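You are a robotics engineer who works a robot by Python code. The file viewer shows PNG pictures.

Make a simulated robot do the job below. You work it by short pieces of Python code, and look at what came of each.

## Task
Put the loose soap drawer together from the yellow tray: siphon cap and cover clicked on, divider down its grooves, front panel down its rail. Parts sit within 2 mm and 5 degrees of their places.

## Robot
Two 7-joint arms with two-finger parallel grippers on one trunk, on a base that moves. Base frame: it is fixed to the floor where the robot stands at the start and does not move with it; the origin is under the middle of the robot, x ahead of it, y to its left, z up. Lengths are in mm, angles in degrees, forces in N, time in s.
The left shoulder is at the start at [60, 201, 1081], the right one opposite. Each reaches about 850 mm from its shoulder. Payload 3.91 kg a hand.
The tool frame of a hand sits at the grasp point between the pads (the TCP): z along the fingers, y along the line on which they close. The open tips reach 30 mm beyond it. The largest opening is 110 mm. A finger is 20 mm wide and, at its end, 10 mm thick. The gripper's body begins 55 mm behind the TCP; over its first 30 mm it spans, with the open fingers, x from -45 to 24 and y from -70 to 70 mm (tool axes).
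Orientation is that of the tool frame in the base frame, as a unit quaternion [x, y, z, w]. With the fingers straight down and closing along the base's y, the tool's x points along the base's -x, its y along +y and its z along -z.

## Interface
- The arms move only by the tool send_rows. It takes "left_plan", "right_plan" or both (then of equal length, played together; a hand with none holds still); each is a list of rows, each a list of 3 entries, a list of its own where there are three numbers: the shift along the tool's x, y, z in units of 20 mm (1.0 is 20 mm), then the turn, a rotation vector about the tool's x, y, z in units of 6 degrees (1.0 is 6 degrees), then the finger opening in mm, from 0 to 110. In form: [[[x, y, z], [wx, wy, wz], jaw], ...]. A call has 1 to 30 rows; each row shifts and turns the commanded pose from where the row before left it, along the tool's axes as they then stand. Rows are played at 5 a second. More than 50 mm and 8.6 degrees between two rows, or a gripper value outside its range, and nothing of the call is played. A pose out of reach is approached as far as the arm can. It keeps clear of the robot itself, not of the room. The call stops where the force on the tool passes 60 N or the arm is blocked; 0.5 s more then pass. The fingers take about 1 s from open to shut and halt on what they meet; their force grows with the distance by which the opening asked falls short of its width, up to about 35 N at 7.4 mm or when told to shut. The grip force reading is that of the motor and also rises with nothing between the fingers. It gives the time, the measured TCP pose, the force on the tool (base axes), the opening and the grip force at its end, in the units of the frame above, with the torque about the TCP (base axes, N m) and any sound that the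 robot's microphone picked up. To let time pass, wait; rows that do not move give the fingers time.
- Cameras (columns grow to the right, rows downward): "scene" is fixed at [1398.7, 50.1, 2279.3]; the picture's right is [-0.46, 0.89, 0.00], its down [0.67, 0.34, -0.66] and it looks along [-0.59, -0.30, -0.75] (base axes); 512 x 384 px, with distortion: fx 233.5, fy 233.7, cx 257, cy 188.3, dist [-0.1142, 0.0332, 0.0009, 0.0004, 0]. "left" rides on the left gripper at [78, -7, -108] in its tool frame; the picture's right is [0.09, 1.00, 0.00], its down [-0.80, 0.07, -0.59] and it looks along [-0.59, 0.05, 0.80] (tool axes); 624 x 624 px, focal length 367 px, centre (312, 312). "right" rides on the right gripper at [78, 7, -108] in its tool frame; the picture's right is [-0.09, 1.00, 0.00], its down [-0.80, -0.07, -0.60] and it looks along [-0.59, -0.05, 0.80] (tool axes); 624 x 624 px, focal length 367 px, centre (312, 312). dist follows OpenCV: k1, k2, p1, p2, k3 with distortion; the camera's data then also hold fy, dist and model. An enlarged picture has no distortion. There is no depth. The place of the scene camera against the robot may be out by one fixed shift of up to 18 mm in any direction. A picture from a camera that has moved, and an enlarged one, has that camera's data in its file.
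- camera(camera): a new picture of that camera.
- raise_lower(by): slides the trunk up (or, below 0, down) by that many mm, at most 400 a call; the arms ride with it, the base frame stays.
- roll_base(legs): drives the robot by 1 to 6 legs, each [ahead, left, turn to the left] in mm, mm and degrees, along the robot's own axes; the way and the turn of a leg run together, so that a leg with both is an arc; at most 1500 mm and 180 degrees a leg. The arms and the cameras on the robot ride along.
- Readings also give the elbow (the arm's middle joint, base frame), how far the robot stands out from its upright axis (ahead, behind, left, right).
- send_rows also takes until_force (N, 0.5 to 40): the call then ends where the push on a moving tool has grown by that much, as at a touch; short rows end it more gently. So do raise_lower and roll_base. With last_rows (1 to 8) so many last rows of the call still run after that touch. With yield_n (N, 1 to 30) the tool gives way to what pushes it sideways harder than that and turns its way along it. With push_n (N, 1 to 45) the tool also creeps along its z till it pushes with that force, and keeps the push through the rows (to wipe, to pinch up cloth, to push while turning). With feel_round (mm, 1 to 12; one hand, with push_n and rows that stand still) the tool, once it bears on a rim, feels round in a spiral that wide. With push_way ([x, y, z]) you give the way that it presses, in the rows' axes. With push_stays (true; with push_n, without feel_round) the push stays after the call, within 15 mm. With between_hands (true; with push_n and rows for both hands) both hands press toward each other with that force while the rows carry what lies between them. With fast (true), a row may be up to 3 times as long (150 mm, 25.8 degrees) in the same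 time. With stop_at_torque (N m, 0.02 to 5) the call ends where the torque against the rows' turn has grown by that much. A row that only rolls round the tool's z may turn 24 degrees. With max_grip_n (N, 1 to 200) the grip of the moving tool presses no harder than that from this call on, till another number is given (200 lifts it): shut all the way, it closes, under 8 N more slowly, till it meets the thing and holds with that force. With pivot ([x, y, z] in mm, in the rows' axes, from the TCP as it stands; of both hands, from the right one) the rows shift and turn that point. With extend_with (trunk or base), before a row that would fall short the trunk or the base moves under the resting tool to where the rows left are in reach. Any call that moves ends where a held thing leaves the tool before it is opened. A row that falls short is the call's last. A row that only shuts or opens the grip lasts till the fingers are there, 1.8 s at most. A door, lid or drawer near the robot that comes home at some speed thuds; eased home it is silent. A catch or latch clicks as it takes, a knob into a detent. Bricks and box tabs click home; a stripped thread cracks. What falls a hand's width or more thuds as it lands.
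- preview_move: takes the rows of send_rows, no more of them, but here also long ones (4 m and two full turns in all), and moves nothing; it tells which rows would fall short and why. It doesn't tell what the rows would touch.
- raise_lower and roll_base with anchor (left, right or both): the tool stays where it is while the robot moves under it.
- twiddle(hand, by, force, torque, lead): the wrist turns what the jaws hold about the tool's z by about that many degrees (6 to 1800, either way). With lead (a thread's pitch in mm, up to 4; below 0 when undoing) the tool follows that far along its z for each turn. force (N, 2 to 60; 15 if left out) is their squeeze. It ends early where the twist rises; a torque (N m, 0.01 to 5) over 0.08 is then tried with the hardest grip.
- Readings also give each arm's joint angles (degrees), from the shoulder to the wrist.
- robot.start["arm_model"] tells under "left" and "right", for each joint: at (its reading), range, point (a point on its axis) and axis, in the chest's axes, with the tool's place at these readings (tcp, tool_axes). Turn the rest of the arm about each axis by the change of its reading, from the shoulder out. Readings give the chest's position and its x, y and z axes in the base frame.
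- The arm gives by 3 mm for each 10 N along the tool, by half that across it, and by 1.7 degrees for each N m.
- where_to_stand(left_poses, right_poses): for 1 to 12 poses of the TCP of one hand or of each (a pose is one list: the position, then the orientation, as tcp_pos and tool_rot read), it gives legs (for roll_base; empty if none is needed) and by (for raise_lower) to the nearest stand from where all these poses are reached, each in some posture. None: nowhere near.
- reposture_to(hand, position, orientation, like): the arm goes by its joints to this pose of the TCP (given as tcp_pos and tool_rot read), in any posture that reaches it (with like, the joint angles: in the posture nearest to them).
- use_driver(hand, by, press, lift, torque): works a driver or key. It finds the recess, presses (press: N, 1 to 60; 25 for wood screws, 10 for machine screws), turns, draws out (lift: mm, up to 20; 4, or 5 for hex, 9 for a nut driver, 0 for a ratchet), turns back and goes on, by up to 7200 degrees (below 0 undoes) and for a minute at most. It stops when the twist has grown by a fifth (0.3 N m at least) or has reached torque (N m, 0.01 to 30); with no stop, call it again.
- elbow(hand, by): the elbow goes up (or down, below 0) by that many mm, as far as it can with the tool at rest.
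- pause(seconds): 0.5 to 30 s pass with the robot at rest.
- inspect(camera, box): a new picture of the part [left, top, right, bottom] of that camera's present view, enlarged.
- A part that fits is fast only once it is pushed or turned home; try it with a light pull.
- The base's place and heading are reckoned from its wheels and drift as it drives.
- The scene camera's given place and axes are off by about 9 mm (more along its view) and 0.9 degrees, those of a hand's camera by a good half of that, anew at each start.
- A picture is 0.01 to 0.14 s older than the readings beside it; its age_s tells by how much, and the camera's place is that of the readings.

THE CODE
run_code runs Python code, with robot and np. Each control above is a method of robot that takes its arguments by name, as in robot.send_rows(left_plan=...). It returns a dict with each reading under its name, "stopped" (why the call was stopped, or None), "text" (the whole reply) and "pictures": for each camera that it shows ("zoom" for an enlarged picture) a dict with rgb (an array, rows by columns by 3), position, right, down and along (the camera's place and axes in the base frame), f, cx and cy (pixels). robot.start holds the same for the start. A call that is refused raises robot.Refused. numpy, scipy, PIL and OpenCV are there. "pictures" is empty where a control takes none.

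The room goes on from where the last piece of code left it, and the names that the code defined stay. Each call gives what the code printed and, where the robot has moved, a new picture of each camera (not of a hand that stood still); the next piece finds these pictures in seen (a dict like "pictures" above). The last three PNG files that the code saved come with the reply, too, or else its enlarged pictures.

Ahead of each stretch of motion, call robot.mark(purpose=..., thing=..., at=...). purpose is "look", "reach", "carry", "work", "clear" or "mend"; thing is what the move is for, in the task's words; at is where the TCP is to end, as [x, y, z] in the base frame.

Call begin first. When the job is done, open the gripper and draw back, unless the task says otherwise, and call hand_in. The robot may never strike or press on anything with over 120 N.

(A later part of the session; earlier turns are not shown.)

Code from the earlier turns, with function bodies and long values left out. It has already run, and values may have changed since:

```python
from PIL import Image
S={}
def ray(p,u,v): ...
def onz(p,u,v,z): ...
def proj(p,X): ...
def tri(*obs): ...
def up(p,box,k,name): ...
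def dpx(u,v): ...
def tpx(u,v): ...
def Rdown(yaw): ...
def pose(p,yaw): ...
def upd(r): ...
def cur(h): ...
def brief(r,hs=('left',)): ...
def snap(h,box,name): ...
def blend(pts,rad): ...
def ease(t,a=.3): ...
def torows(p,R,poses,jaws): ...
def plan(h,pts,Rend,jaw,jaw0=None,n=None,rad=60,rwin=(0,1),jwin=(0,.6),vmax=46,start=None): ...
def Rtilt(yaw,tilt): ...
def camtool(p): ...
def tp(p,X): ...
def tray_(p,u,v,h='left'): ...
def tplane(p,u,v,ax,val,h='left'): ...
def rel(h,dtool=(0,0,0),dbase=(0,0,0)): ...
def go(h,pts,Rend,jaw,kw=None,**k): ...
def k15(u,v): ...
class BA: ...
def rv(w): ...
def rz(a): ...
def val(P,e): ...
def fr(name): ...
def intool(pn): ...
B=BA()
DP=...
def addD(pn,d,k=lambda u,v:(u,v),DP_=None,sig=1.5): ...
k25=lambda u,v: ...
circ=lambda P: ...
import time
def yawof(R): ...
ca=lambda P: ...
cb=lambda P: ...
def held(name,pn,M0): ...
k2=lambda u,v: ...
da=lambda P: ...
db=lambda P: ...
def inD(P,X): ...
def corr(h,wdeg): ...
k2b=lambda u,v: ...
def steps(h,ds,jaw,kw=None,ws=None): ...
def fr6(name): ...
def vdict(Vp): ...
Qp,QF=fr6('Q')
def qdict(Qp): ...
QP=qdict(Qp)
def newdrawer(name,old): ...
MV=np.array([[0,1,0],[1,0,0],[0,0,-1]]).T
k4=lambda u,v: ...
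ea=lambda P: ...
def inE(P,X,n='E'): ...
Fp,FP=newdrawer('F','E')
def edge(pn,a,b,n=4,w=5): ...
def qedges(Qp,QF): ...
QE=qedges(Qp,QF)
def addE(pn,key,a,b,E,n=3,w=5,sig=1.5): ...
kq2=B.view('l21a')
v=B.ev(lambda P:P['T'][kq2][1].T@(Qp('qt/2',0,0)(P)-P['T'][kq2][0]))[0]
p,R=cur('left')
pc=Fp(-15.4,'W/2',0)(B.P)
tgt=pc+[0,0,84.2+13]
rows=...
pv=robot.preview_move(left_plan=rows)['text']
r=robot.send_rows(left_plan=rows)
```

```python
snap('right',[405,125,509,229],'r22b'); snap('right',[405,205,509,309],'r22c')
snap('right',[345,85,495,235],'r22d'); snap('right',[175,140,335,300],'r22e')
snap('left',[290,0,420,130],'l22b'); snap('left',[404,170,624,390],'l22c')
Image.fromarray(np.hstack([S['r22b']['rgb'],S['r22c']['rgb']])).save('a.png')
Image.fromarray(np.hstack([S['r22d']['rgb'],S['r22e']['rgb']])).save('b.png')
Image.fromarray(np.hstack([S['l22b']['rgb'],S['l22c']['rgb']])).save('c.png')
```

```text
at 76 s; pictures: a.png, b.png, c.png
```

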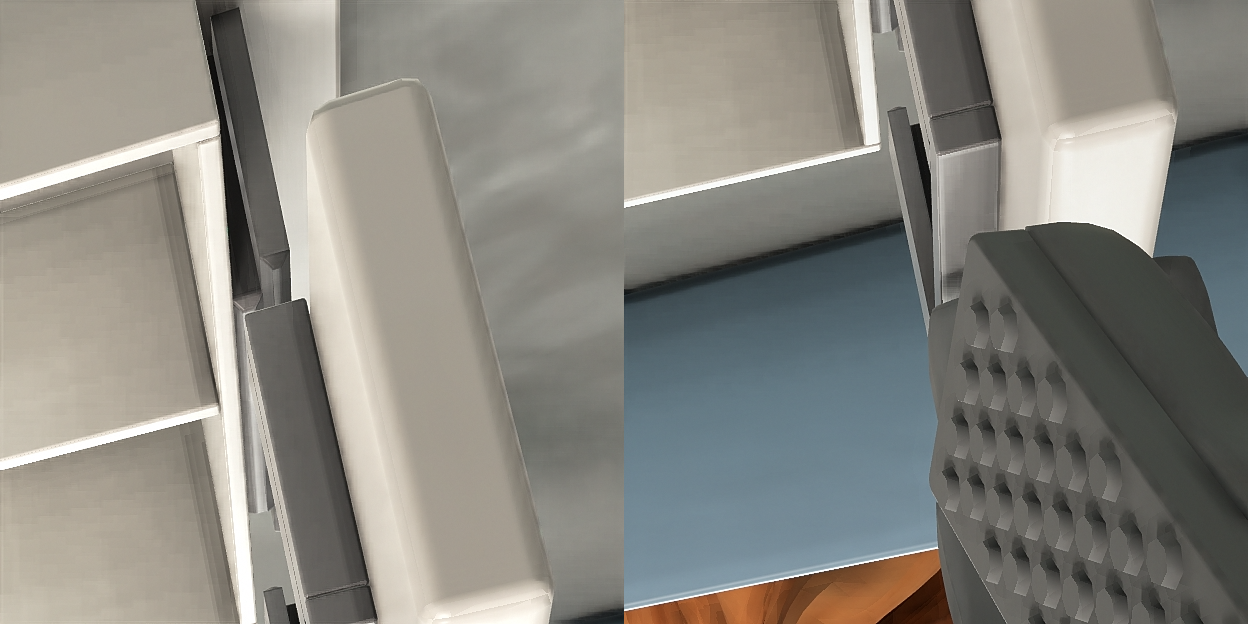

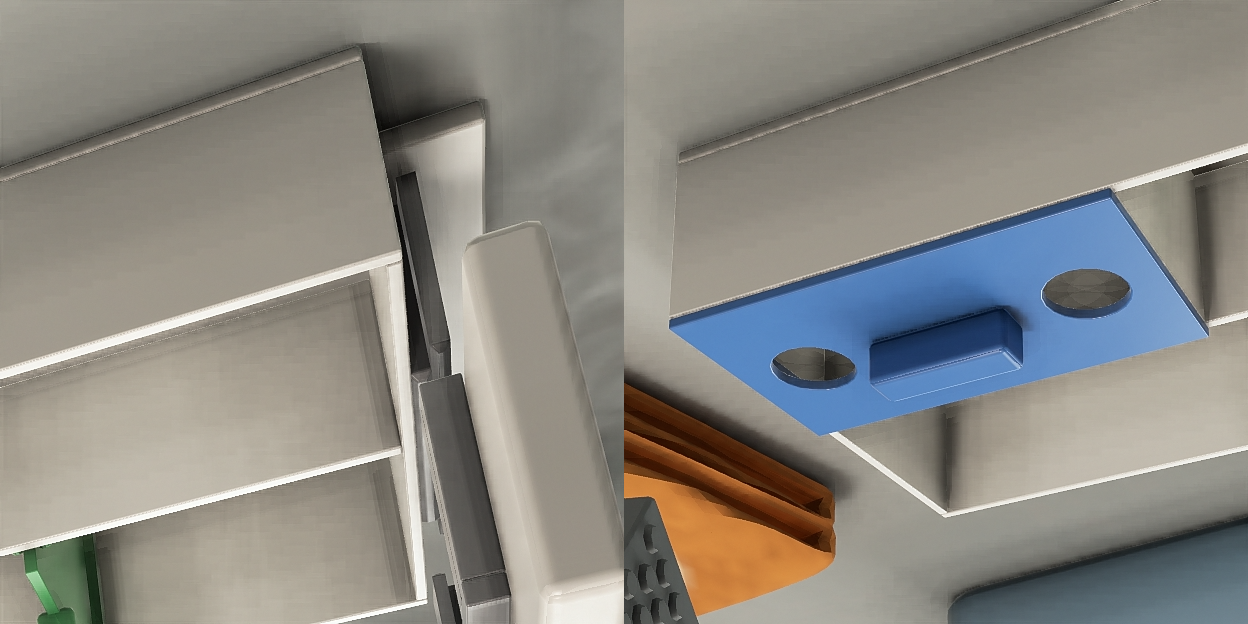

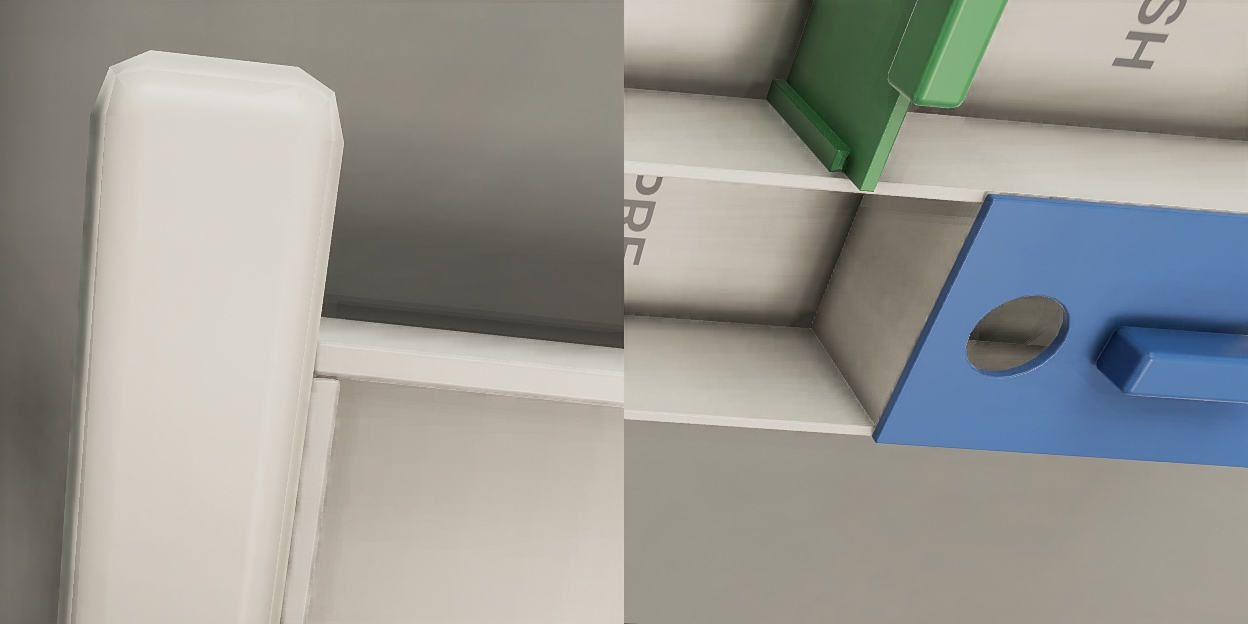

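```python
B.obs=[o for o in B.obs if o[6]!='cbp']; B.pri.pop('qcb'); B.P['qcb']=-72
Mp,MP=newdrawer('M','F')
MP.update(FLi=Mp('tw','W-tw',0),pBR=Mp('am-tw','tw','zf'))
for n,v in dict(Nx=1.2,Ny=-7,Nz=12.2).items(): B.par(n,v)
for n in('Nrx','Nry','Nrz'): B.par(n,0,1)
B.par('ql',32);B.par('qlt',3.3)
def panelobs(pn):
    Np,NF=held('N',pn,MV)
    NP=dict(cp=Np('qa','qc','qz'),cm=Np('qa','-qc','qz'),cms=Np('qt','-qc','qz'),cbp=Np('qa','qc','qcb'),cbm=Np('qa','-qc','qcb'),cbms=Np('qt','-qc','qcb'),lo=Np('qa','ql','qcb'),li=Np('qa-qlt','ql','qcb'))
    return Np,NF,NP,qedges(Np,NF)
Np,NF,NP,NE=panelobs('l22a')
ma=lambda P:rz(P['Myaw'])[:,0]; mb=lambda P:rz(P['Myaw'])[:,1]
def mline(pn,pts,pt,ax,tag,sig=1.5):
    f=Mp(*pt); B.add(pn,pts,lambda P:(f(P),ax(P)),'line',tag=tag,sig=sig)
addD('r22b',dict(cbm=(245,314),cbms=(305,298)),DP_=NP)
addD('r22c',dict(cm=(937-624,154),cms=(1000-624,141),lo=(888-624,110),li=(905-624,107)),DP_=NP)
addE('r22b','fm',(440,125),(543,550),NE); addE('r22b','mb',(345,94),(392,80),NE,2)
addE('r22c','ft',(1174-624,140),(1157-624,240),NE,2)
addD('r22b',dict(FR=(218,121),ro_m=(289,250),ri_m=(260,257),rb_om=(238,7),rb_im=(211,15)),DP_=MP)
addD('r22c',dict(FL=(880-624,149)),DP_=MP); addD('r22d',dict(FRb=(360,44)),DP_=MP); addD('r22e',dict(BL=(945-624,517)),DP_=MP)
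addE('l22b','pt',(165,52),(290,66),NE,2); addE('l22b','bt',(340,165),(324,295),NE,2); addE('l22a','bt',(265,220),(218,575),NE)
addD('l22a',dict(cp=(337,197)),DP_=NP); addD('l22a',dict(cbp=(289,83)),DP_=NP,sig=2.5)
addD('l22b',dict(FLi=(339,379)),DP_=MP); addD('l22c',dict(pBR=(812-624,328)),DP_=MP)
mline('l22b',[(400,386),(620,406)],(20,'W-tw',0),ma,'lw'); mline('l22b',[(308,615)],('tw',110,0),mb,'fw')
mline('l22c',edge('l22c',(12,419),(235,435),3,3),(90,0,0),ma,'rw')
mline('l22a',edge('l22a',(340,363),(612,386),3,3),(20,'bm+tw','zf'),ma,'wfloor')
ks=[B.view(x) for x in('l22a','r22b')]
t0=time.time();B.solve(verbose=3);print(time.time()-t0)
B.show([n for n in B.P if n[0] in 'MNqr' and '_' not in n]+['W','zl'])
def report(Np,NF):
    sea=Mp(0,'W/2',0); m=Np('qa',0,'qcb')
    print('front wall - channel face, bottom (drawer axes)',B.ev(lambda P:inE(P,sea(P)-m(P),'M')))
    print('axes',B.ev(lambda P:57.3*np.array([inE(P,NF(P)[1][:,0],'M')[1],*inE(P,NF(P)[1][:,2],'M')[:2]])))
report(Np,NF)
```

```text
rms 0.5060093187490853
   r2a sBL [200. 418.] [-4.5  0.1]
   r5 sBL [239. 367.] [-3.4  0.6]
   l11cov s [436. 505.] [5.8]
92.49594283103943
rightt0 1.83±0.31, rightr0 0.11±0.07, rightt1 -3.46±0.25, rightr1 -0.62±0.07, rightt2 8.17±0.45, rightr2 0.21±0.06, qt 13.94±0.09, qw 84.68±0.21, qr 45.07±0.16, q1 -38.32±0.42, q2 -55.98±0.51, ra0 -8.02±0.11, ra1 -4.23±0.14, rw 37.90±0.16, rz0 -1.05±0.16, qe 2.62±0.28, qa 21.82±0.11, qc 45.64±0.15, qz -22.16±0.33, qb -72.22±0.46, qcb -71.98±0.42, Mx 477.21±0.49, My -224.88±0.56, Mz 909.89±0.39, Myaw -8.97±0.12, Nx 0.93±0.22, Ny -7.12±0.15, Nz 11.63±0.59, Nrx -0.26±0.14, Nry 0.26±0.25, Nrz -0.04±0.12, ql 31.90±0.84, qlt 2.77±0.28, W 139.45±0.24, zl -43.72±0.25
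front wall - channel face, bottom (drawer axes) (array([  0.38,  -1.26, -12.01]), array([0.14, 0.31, 0.31]))
axes (array([-0.06, -0.37, -0.37]), array([0.11, 0.14, 0.26]))
at 76 s; pictures: none, as the robot has not moved
```

```python
RM=rz(B.P['Myaw'])
tgt=rel('left',dbase=RM@np.array([-.1,-1.2,-9.8]))
robot.mark(purpose='carry',thing='front panel',at=list(tgt))
r=go('left',[tgt],None,0,n=4)
snap('right',[405,125,509,229],'r23b'); snap('right',[405,195,509,299],'r23c')
snap('left',[290,0,420,130],'l23b'); snap('left',[404,170,624,390],'l23c'); snap('left',[280,110,430,260],'l23a')
Image.fromarray(np.hstack([S['r23b']['rgb'],S['r23c']['rgb']])).save('a.png')
Image.fromarray(np.hstack([S['l23b']['rgb'],S['l23c']['rgb']])).save('b.png')
Image.fromarray(S['l23a']['rgb']).save('c.png')
```

```text
t 76.6 stopped None
left [ 472.4 -154.5  995.9] yaw -99.08 lean 0.17 0.15 F [0.5, 0.4, 0.0] T [0.01, -0.03, 0.02] w 13.0 g 35.0 J [-6.0, 46.9, 47.2, 101.9, -49.8, 70.5, -0.9]
4 rows ['stops so far: 1']
at 77 s; pictures: scene, left, a.png, b.png, c.png
```

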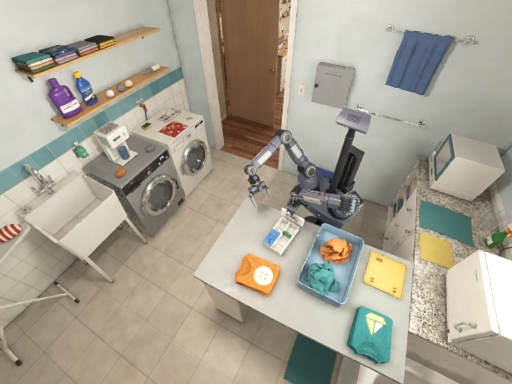

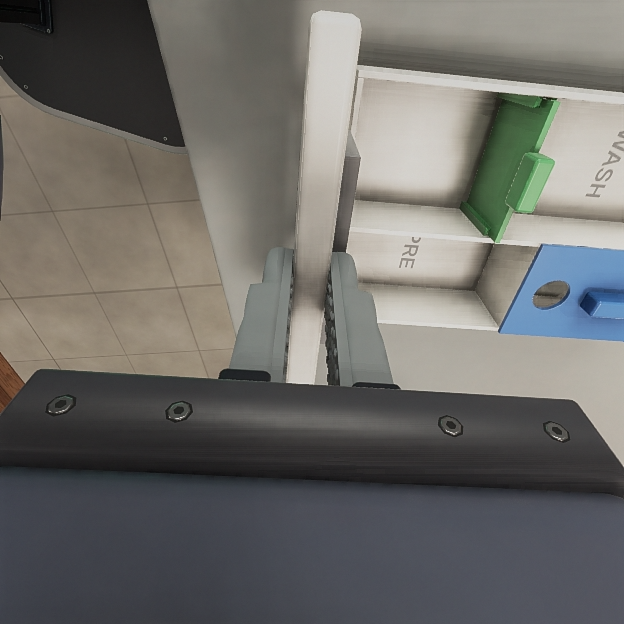

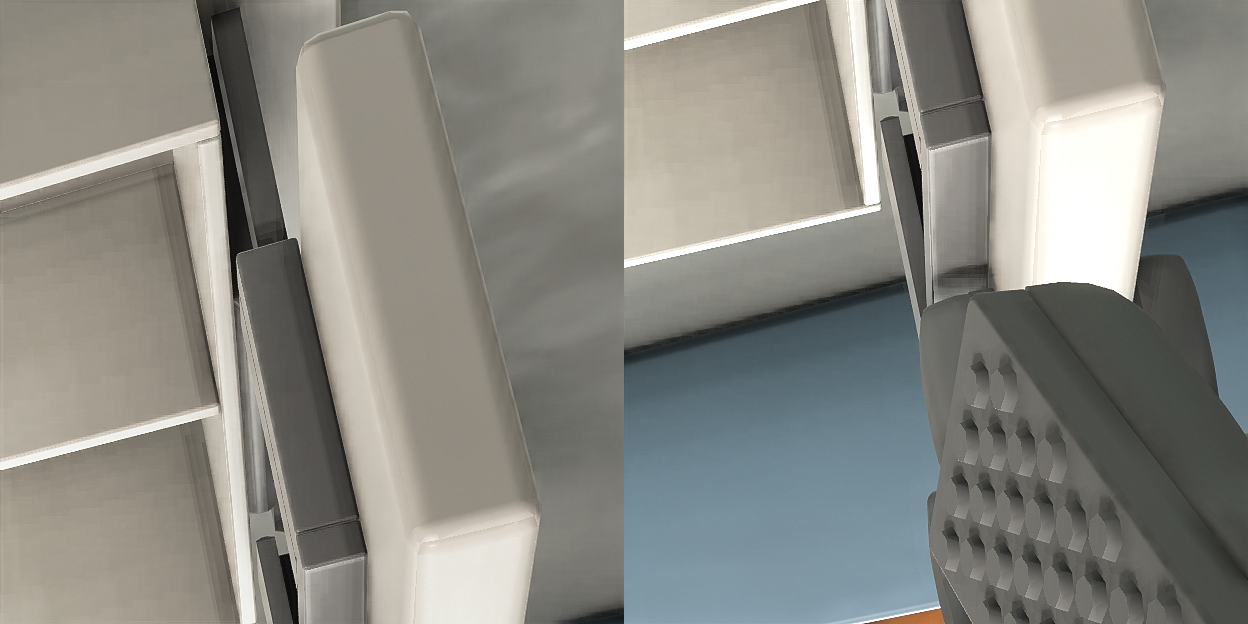

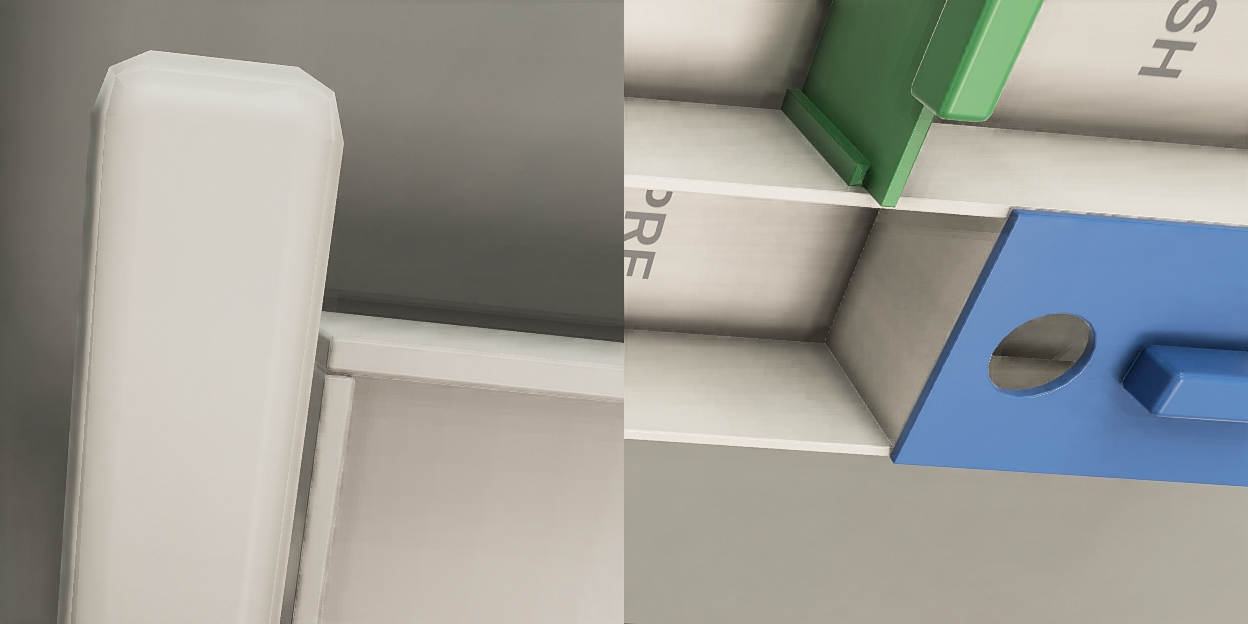

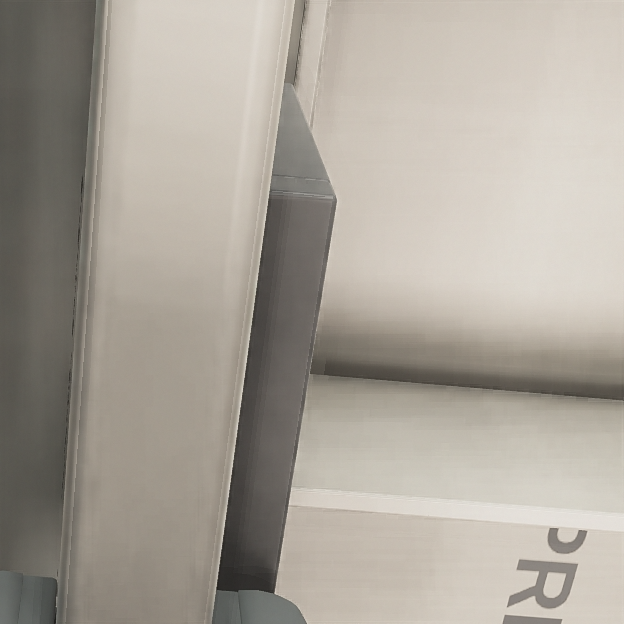

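```python
Np2,NF2,NP2,NE2=panelobs('l23a')
addD('r23b',dict(cbm=(237,254),cbms=(297,238)),DP_=NP2)
addD('r23c',dict(cm=(927-624,150),cms=(990-624,136),lo=(881-624,119),li=(897-624,116)),DP_=NP2)
addE('r23b','fm',(430,60),(530,480),NE2)
addD('r23b',dict(FR=(218,121),rb_om=(238,7),rb_im=(211,15)),DP_=MP); addD('r23c',dict(FL=(880-624,209)),DP_=MP)
addD('l23b',dict(FLi=(354,377),FL=(329,337)),DP_=MP); addD('l23c',dict(pBR=(826-624,342)),DP_=MP)
mline('l23b',[(620,403)],(20,'W-tw',0),ma,'lw'); mline('l23b',[(322,615)],('tw',110,0),mb,'fw')
mline('l23c',edge('l23c',(12,439),(250,455),3,3),(90,0,0),ma,'rw')
mline('l23a',edge('l23a',(340,376),(612,400),3,3),(20,'bm+tw','zf'),ma,'wfloor')
ks=[B.view(x) for x in('l22a','r22b','l23a','r23b')]
B.solve(verbose=3,free=lambda n:n[0] in 'MN' or any(n.startswith(k) for k in ks))
report(Np2,NF2)
```

```text
rms 0.5005518113215905
   r2a sBL [200. 418.] [-4.5  0.1]
   r5 sBL [239. 367.] [-3.4  0.6]
   l11cov s [436. 505.] [5.8]
front wall - channel face, bottom (drawer axes) (array([ 0.75, -0.39, -2.94]), array([0.11, 0.15, 0.19]))
axes (array([-0.12, -0.35, -0.28]), array([0.08, 0.11, 0.12]))
at 77 s; pictures: none, as the robot has not moved
```

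```python
c=RM@np.array([.25,-.4,-.8])
robot.mark(purpose='work',thing='front panel',at=list(rel('left',dbase=c+[0,0,-46.5])))
r=steps('left',[c,(0,0,-1.2),(0,0,-1.5),(0,0,-2),(0,0,-2),(0,0,-3)]+[(0,0,-4.5)]*7+[(0,0,-3),(0,0,-2),(0,0,-2),(0,0,-1.5),(0,0,-1.5)],0,dict(until_force=12))
snap('right',[395,75,525,205],'r24b'); snap('right',[405,160,509,264],'r24c')
snap('left',[290,0,420,130],'l24b'); snap('left',[404,200,624,420],'l24c'); snap('left',[280,110,430,260],'l24a')
Image.fromarray(np.hstack([S['r24b']['rgb'],S['r24c']['rgb']])).save('a.png')
Image.fromarray(np.hstack([S['l24b']['rgb'],S['l24c']['rgb']])).save('b.png')
Image.fromarray(S['l24a']['rgb']).save('c.png')
```

```text
t 80.9 stopped stopped in row 18 (left hand): the force on the tool changed by as much as was asked; the commanded pose now lies on the row's line, as far along as the tool got
left [ 472.3 -155.8  950.5] yaw -99.08 lean 0.06 -0.25 F [-0.7, 0.0, -0.5] T [-0.03, 0.01, -0.01] w 13.0 g 35.4 J [-6.5, 51.0, 42.8, 104.4, -54.3, 64.2, 1.8]
['stops so far: 1', "stopped in row 18 (left hand): the force on the tool changed by as much as was asked; the commanded pose now lies on the row's line, as far along as the tool got"]
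at 81 s; pictures: scene, left, a.png, b.png, c.png
```

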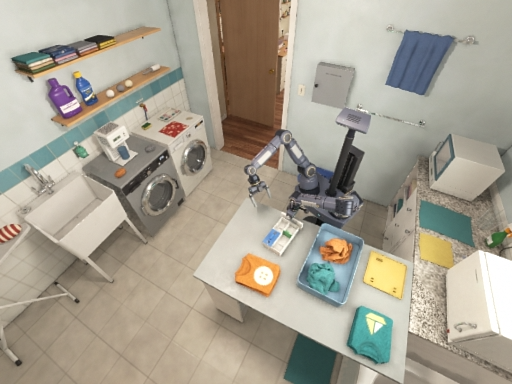

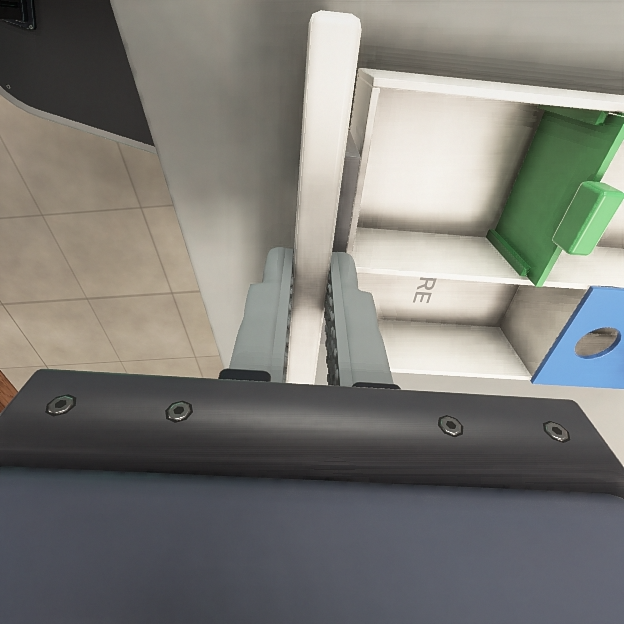

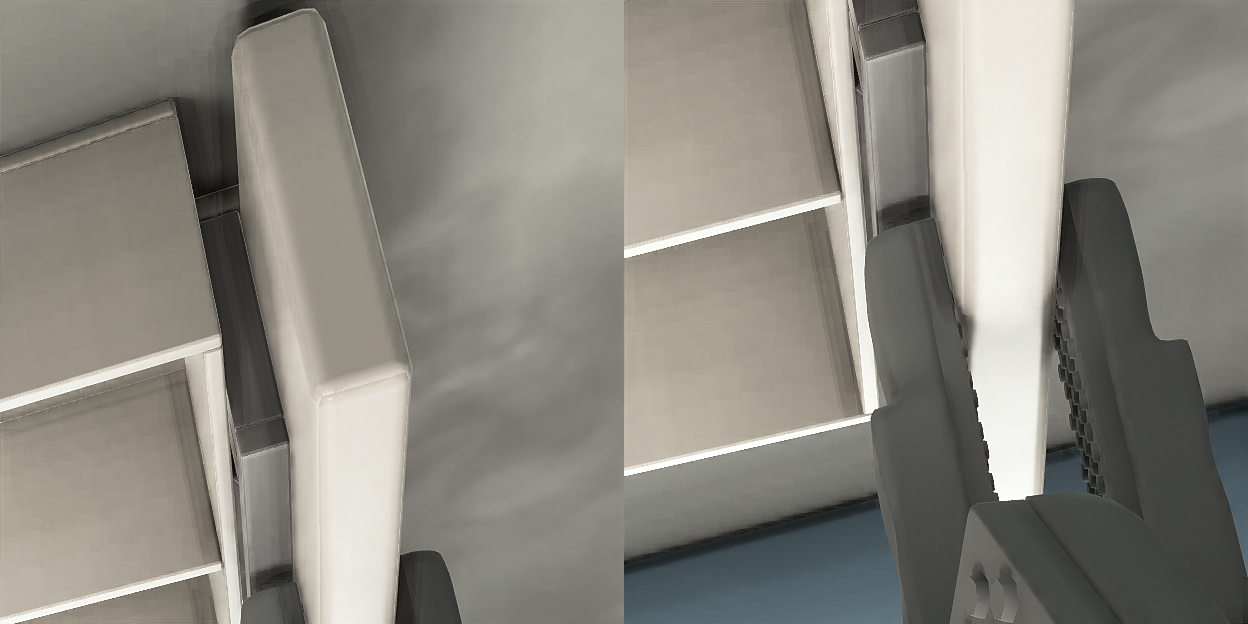

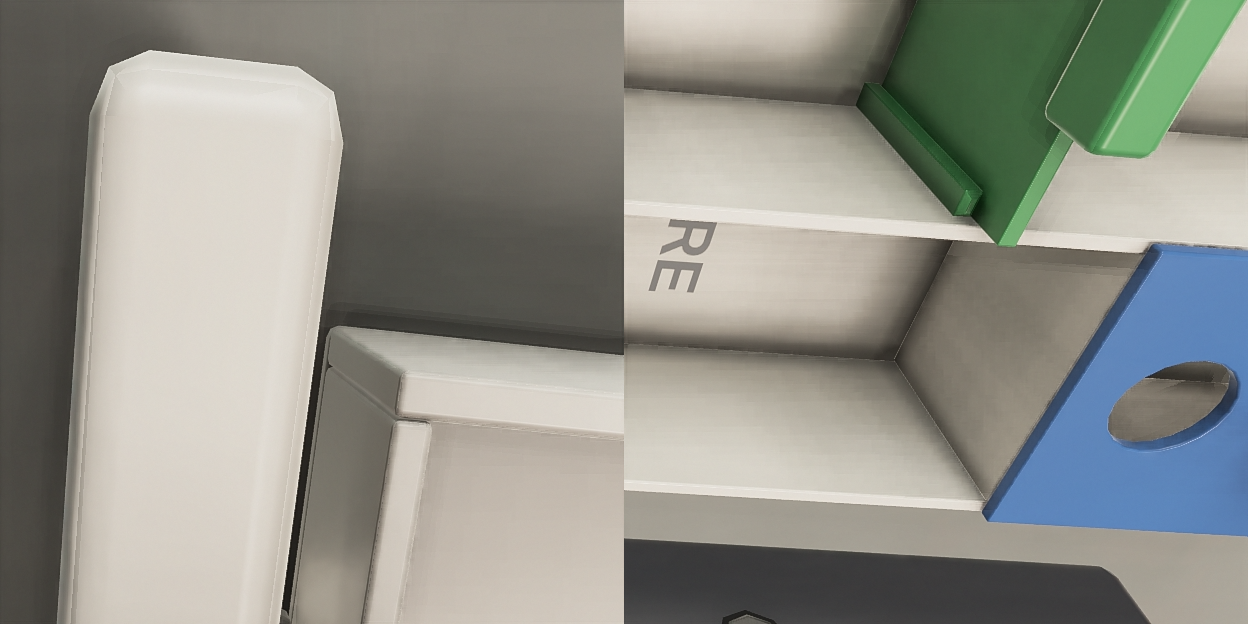

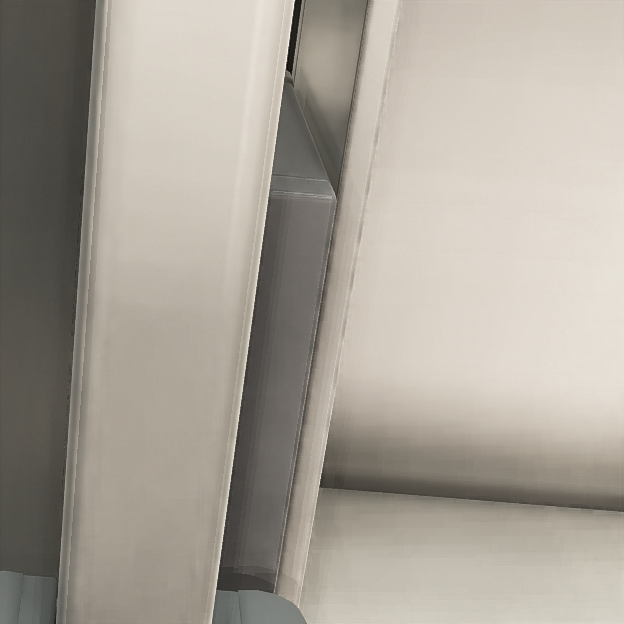

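```python
Op,OP=newdrawer('O','M')
OP.update(FLi=Op('tw','W-tw',0),pBR=Op('am-tw','tw','zf'),FLb=Op(0,'W','zb'))
Np3,NF3,NP3,NE3=panelobs('l24a')
addD('r24c',dict(cm=(866-624,61),cms=(925-624,46)),DP_=NP3)
addD('r24b',dict(cbms=(239,210),cm=(242,456),cms=(289,444)),DP_=NP3)
addE('r24b','fm',(335,50),(405,345),NE3); addE('r24b','mb',(262,24),(298,11),NE3,2)
addD('r24b',dict(FR=(220,336),FRb=(175,97)),DP_=OP); addD('r24c',dict(FL=(877-624,418)),DP_=OP,sig=3)
addD('l24b',dict(FLi=(432,423),FL=(401,375)),DP_=OP); addD('l24c',dict(pBR=(896-624,360)),DP_=OP)
oa=lambda P:rz(P['Oyaw'])[:,0]; ob=lambda P:rz(P['Oyaw'])[:,1]
def oline(pn,pts,pt,ax,tag,sig=1.5):
    f=Op(*pt); B.add(pn,pts,lambda P:(f(P),ax(P)),'line',tag=tag,sig=sig)
oline('l24c',edge('l24c',(12,491),(340,510),3,3),(90,0,0),oa,'rw')
oline('l24a',edge('l24a',(340,489),(612,511),3,3),(20,'bm+tw','zf'),oa,'wfloor')
oline('l24a',[(402,10),(304,600)],('tw',100,0),ob,'fw')
ks=[B.view(x) for x in('l24a','r24b')]
B.solve(verbose=3,free=lambda n:n[0] in 'O' or any(n.startswith(k) for k in ks))
sea=Op(0,'W/2',0); m=Np3('qa',0,'qcb')
print('channel bottom in drawer',B.ev(lambda P:inE(P,m(P)-sea(P),'O')),'ledge',B.P['zl'],'floor',B.P['zf'],'bottom',B.P['zb'])
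print('axes',B.ev(lambda P:57.3*np.array([inE(P,NF3(P)[1][:,0],'O')[1],*inE(P,NF3(P)[1][:,2],'O')[:2]])))
print('bar underside',B.ev(lambda P:inE(P,Np3('qa',0,'qz-4')(P)-sea(P),'O'))[0])
snap('right',[415,100,475,160],'r24z')
```

```text
rms 0.5164116782727678
   r2a sBL [200. 418.] [-4.5  0.1]
   r5 sBL [239. 367.] [-3.4  0.6]
   l11cov s [436. 505.] [5.8]
   l24b FL [401. 375.] [-0.2 -3.6]
channel bottom in drawer (array([ -0.79,  -0.27, -43.48]), array([0.11, 0.1 , 0.2 ])) ledge -43.71617667724111 floor -44.86738632617145 bottom -49.33019303060569
axes (array([-0.11, -0.42,  0.02]), array([0.07, 0.08, 0.1 ]))
bar underside [-1.12 -0.25  2.33]
at 81 s; pictures: 181_zoom.png
```

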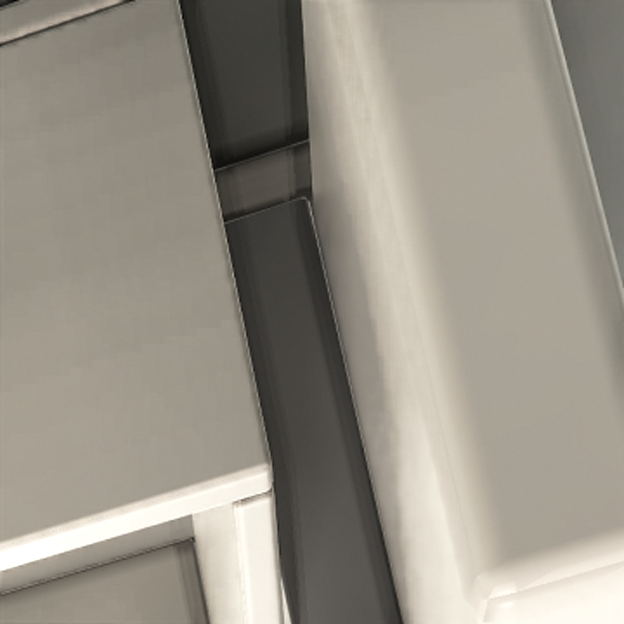

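```python
a1=B.pic('r1a'); a2=B.pic('r2b'); o=DP['FR'](B.P)
for u1,u2 in [((523,70),(768,545)),((97,206),(771,166)),((503,147),None),((157,251),(672,238))]:
    if u2:
        X,e=tri((a1,*u1),(a2,*k15(*u2))); print(inD(B.P,X-o),e)
# bar thickness on the plane of the channel's end face
c=B.pic('r24c'); P=dict(B.P); P['T']={k:B.tool(k) for k in B.views}
o3,M3=NF3(P)
for uv in [(860-624,27),(918-624,11),(866-624,61),(925-624,46)]:
    oo,d=ray(c,*uv); oo=M3.T@(oo-o3); d=M3.T@d; print(oo+d*(-B.P['qc']-oo[1])/d[1])
```

```text
[-21.84 115.9  -44.24] [0.0, 0.0]
[-21.65  23.94 -43.91] [0.4, 0.4]
[ -8.05  31.97 -44.  ] [0.1, 0.1]
[ 21.56 -45.64 -27.75]
[ 14.07 -45.64 -27.66]
[ 21.7  -45.64 -22.19]
[ 14.14 -45.64 -21.95]
at 81 s; pictures: none, as the robot has not moved
```

```python
p,R=cur('left'); tgt=p+[0,25,135]
robot.mark(purpose='clear',thing='front panel',at=list(tgt))
rows=[[[0,0,0],[0,0,0],30]]+plan('left',[p+[0,0,60],tgt],None,90,jaw0=30,jwin=(.35,1),n=7)
r=robot.send_rows(left_plan=rows); brief(r,('left','right'))
snap('right',[170,50,520,330],'r25')
snap('left',[274,60,624,350],'l25')
snap('scene',[250,205,314,269],'s25')
```

```text
t 83.4 stopped None
left [ 473.4 -131.1 1085.2] yaw -98.92 lean 0.00 0.00 F [-0.1, -0.4, 0.0] T [0.0, 0.05, -0.03] w 89.4 g 0.1 J [-4.1, 36.4, 52.6, 98.0, -40.2, 80.6, -7.3]
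right [ 513.9 -369.7 1076.1] yaw 63.79 lean 14.59 31.24 F [-0.5, 0.0, -0.2] T [0.01, -0.01, 0.03] w 110.0 g 0.2 J [13.5, 24.8, 6.8, 85.8, 13.2, 69.8, -98.3]
at 83 s; pictures: scene, left, 183_zoom.png, 184_zoom.png, 185_zoom.png
```

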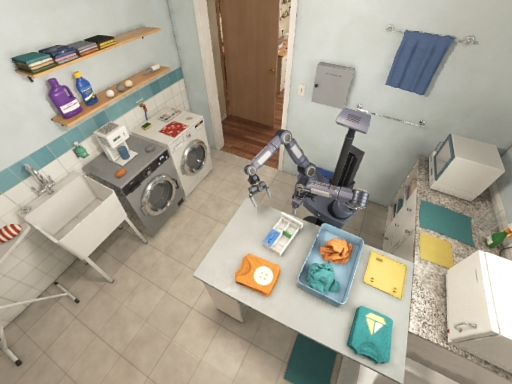

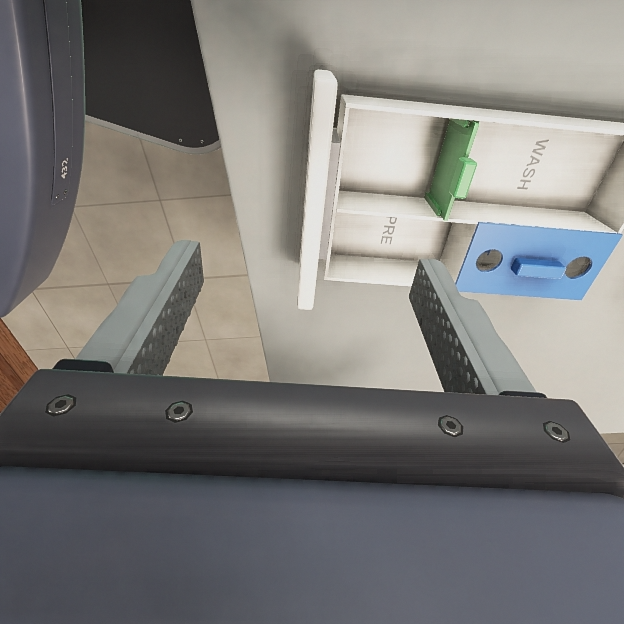

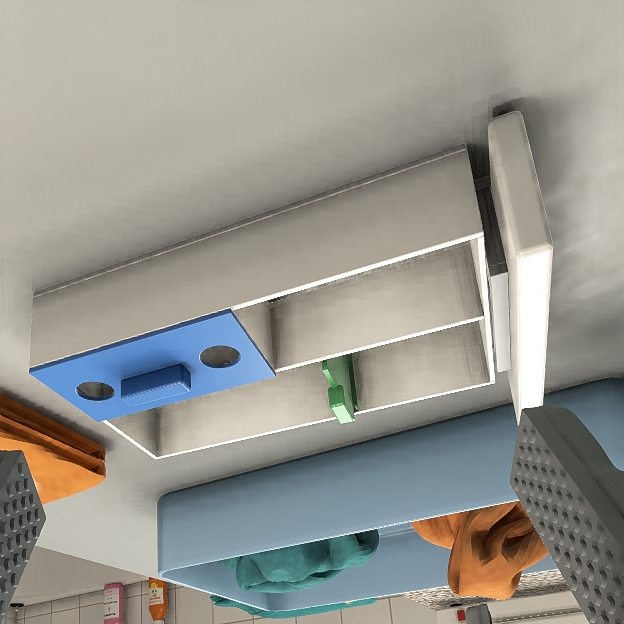

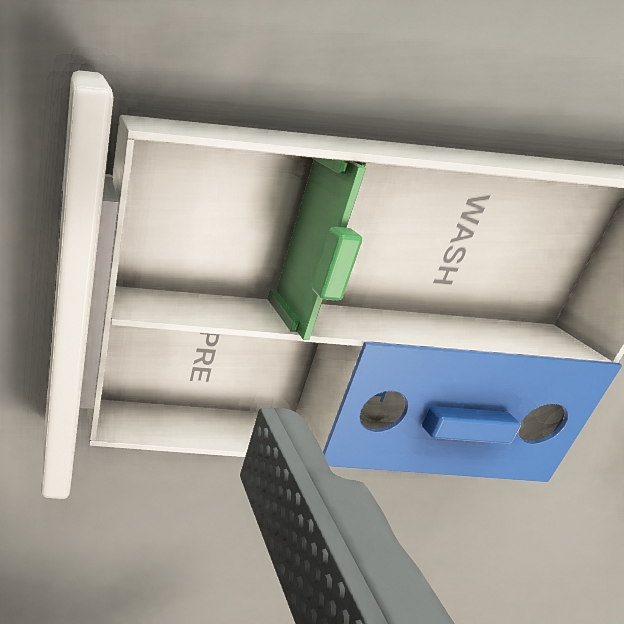

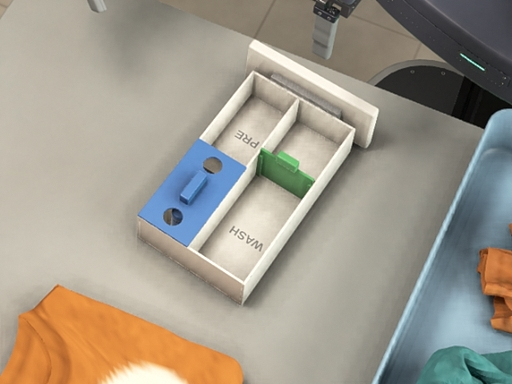

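```python
snap('right',[395,75,525,205],'r25b'); snap('scene',[180,170,440,384],'s25b')
Image.fromarray(np.hstack([S['r24b']['rgb'],S['r25b']['rgb']])).save('a.png')
snap('scene',[352,240,416,304],'s25t')
Image.fromarray(np.hstack([S['tray']['rgb'],S['s25t']['rgb']])).save('b.png')
Image.fromarray(S['s25b']['rgb']).save('c.png')
```

```text
at 83 s; pictures: a.png, b.png, c.png
```

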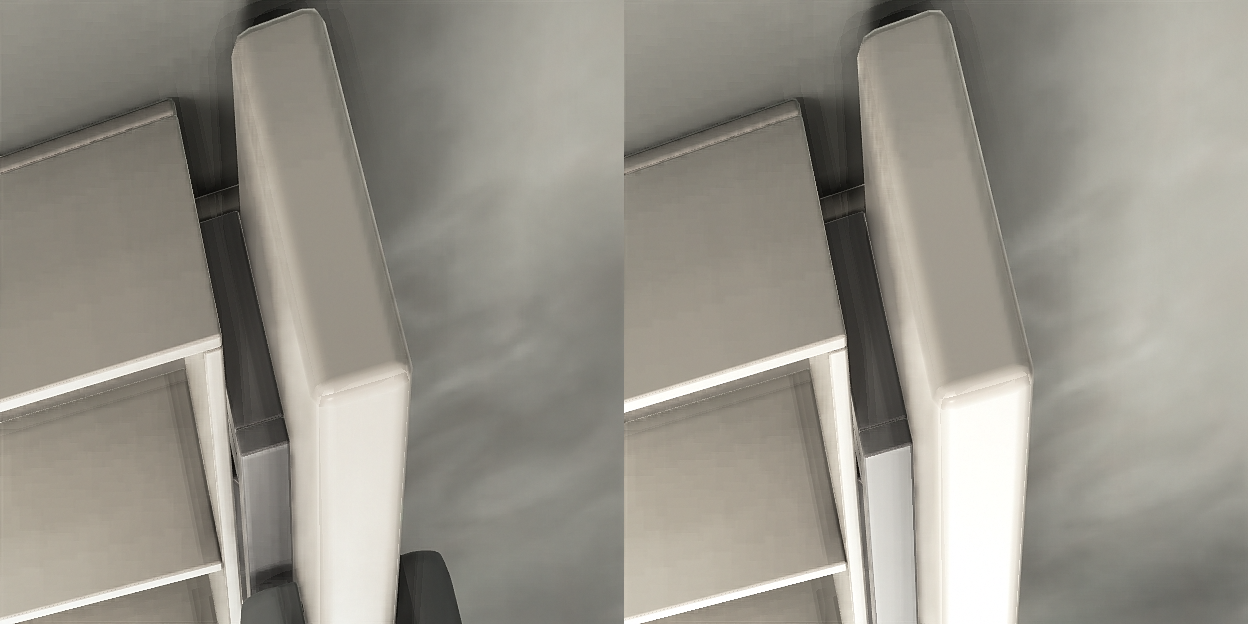

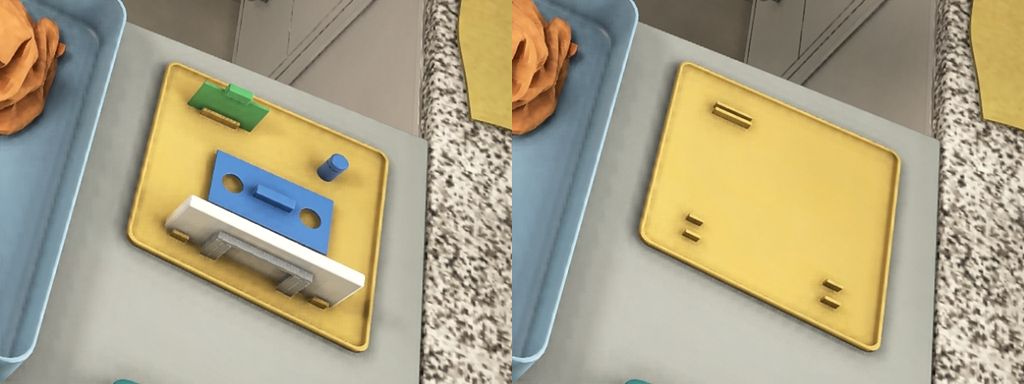

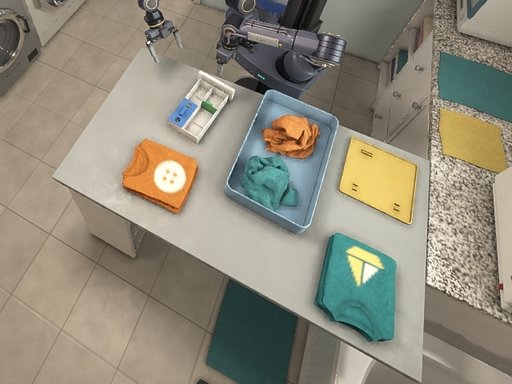

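Request:
hand_in()

```text
Handed in.
```

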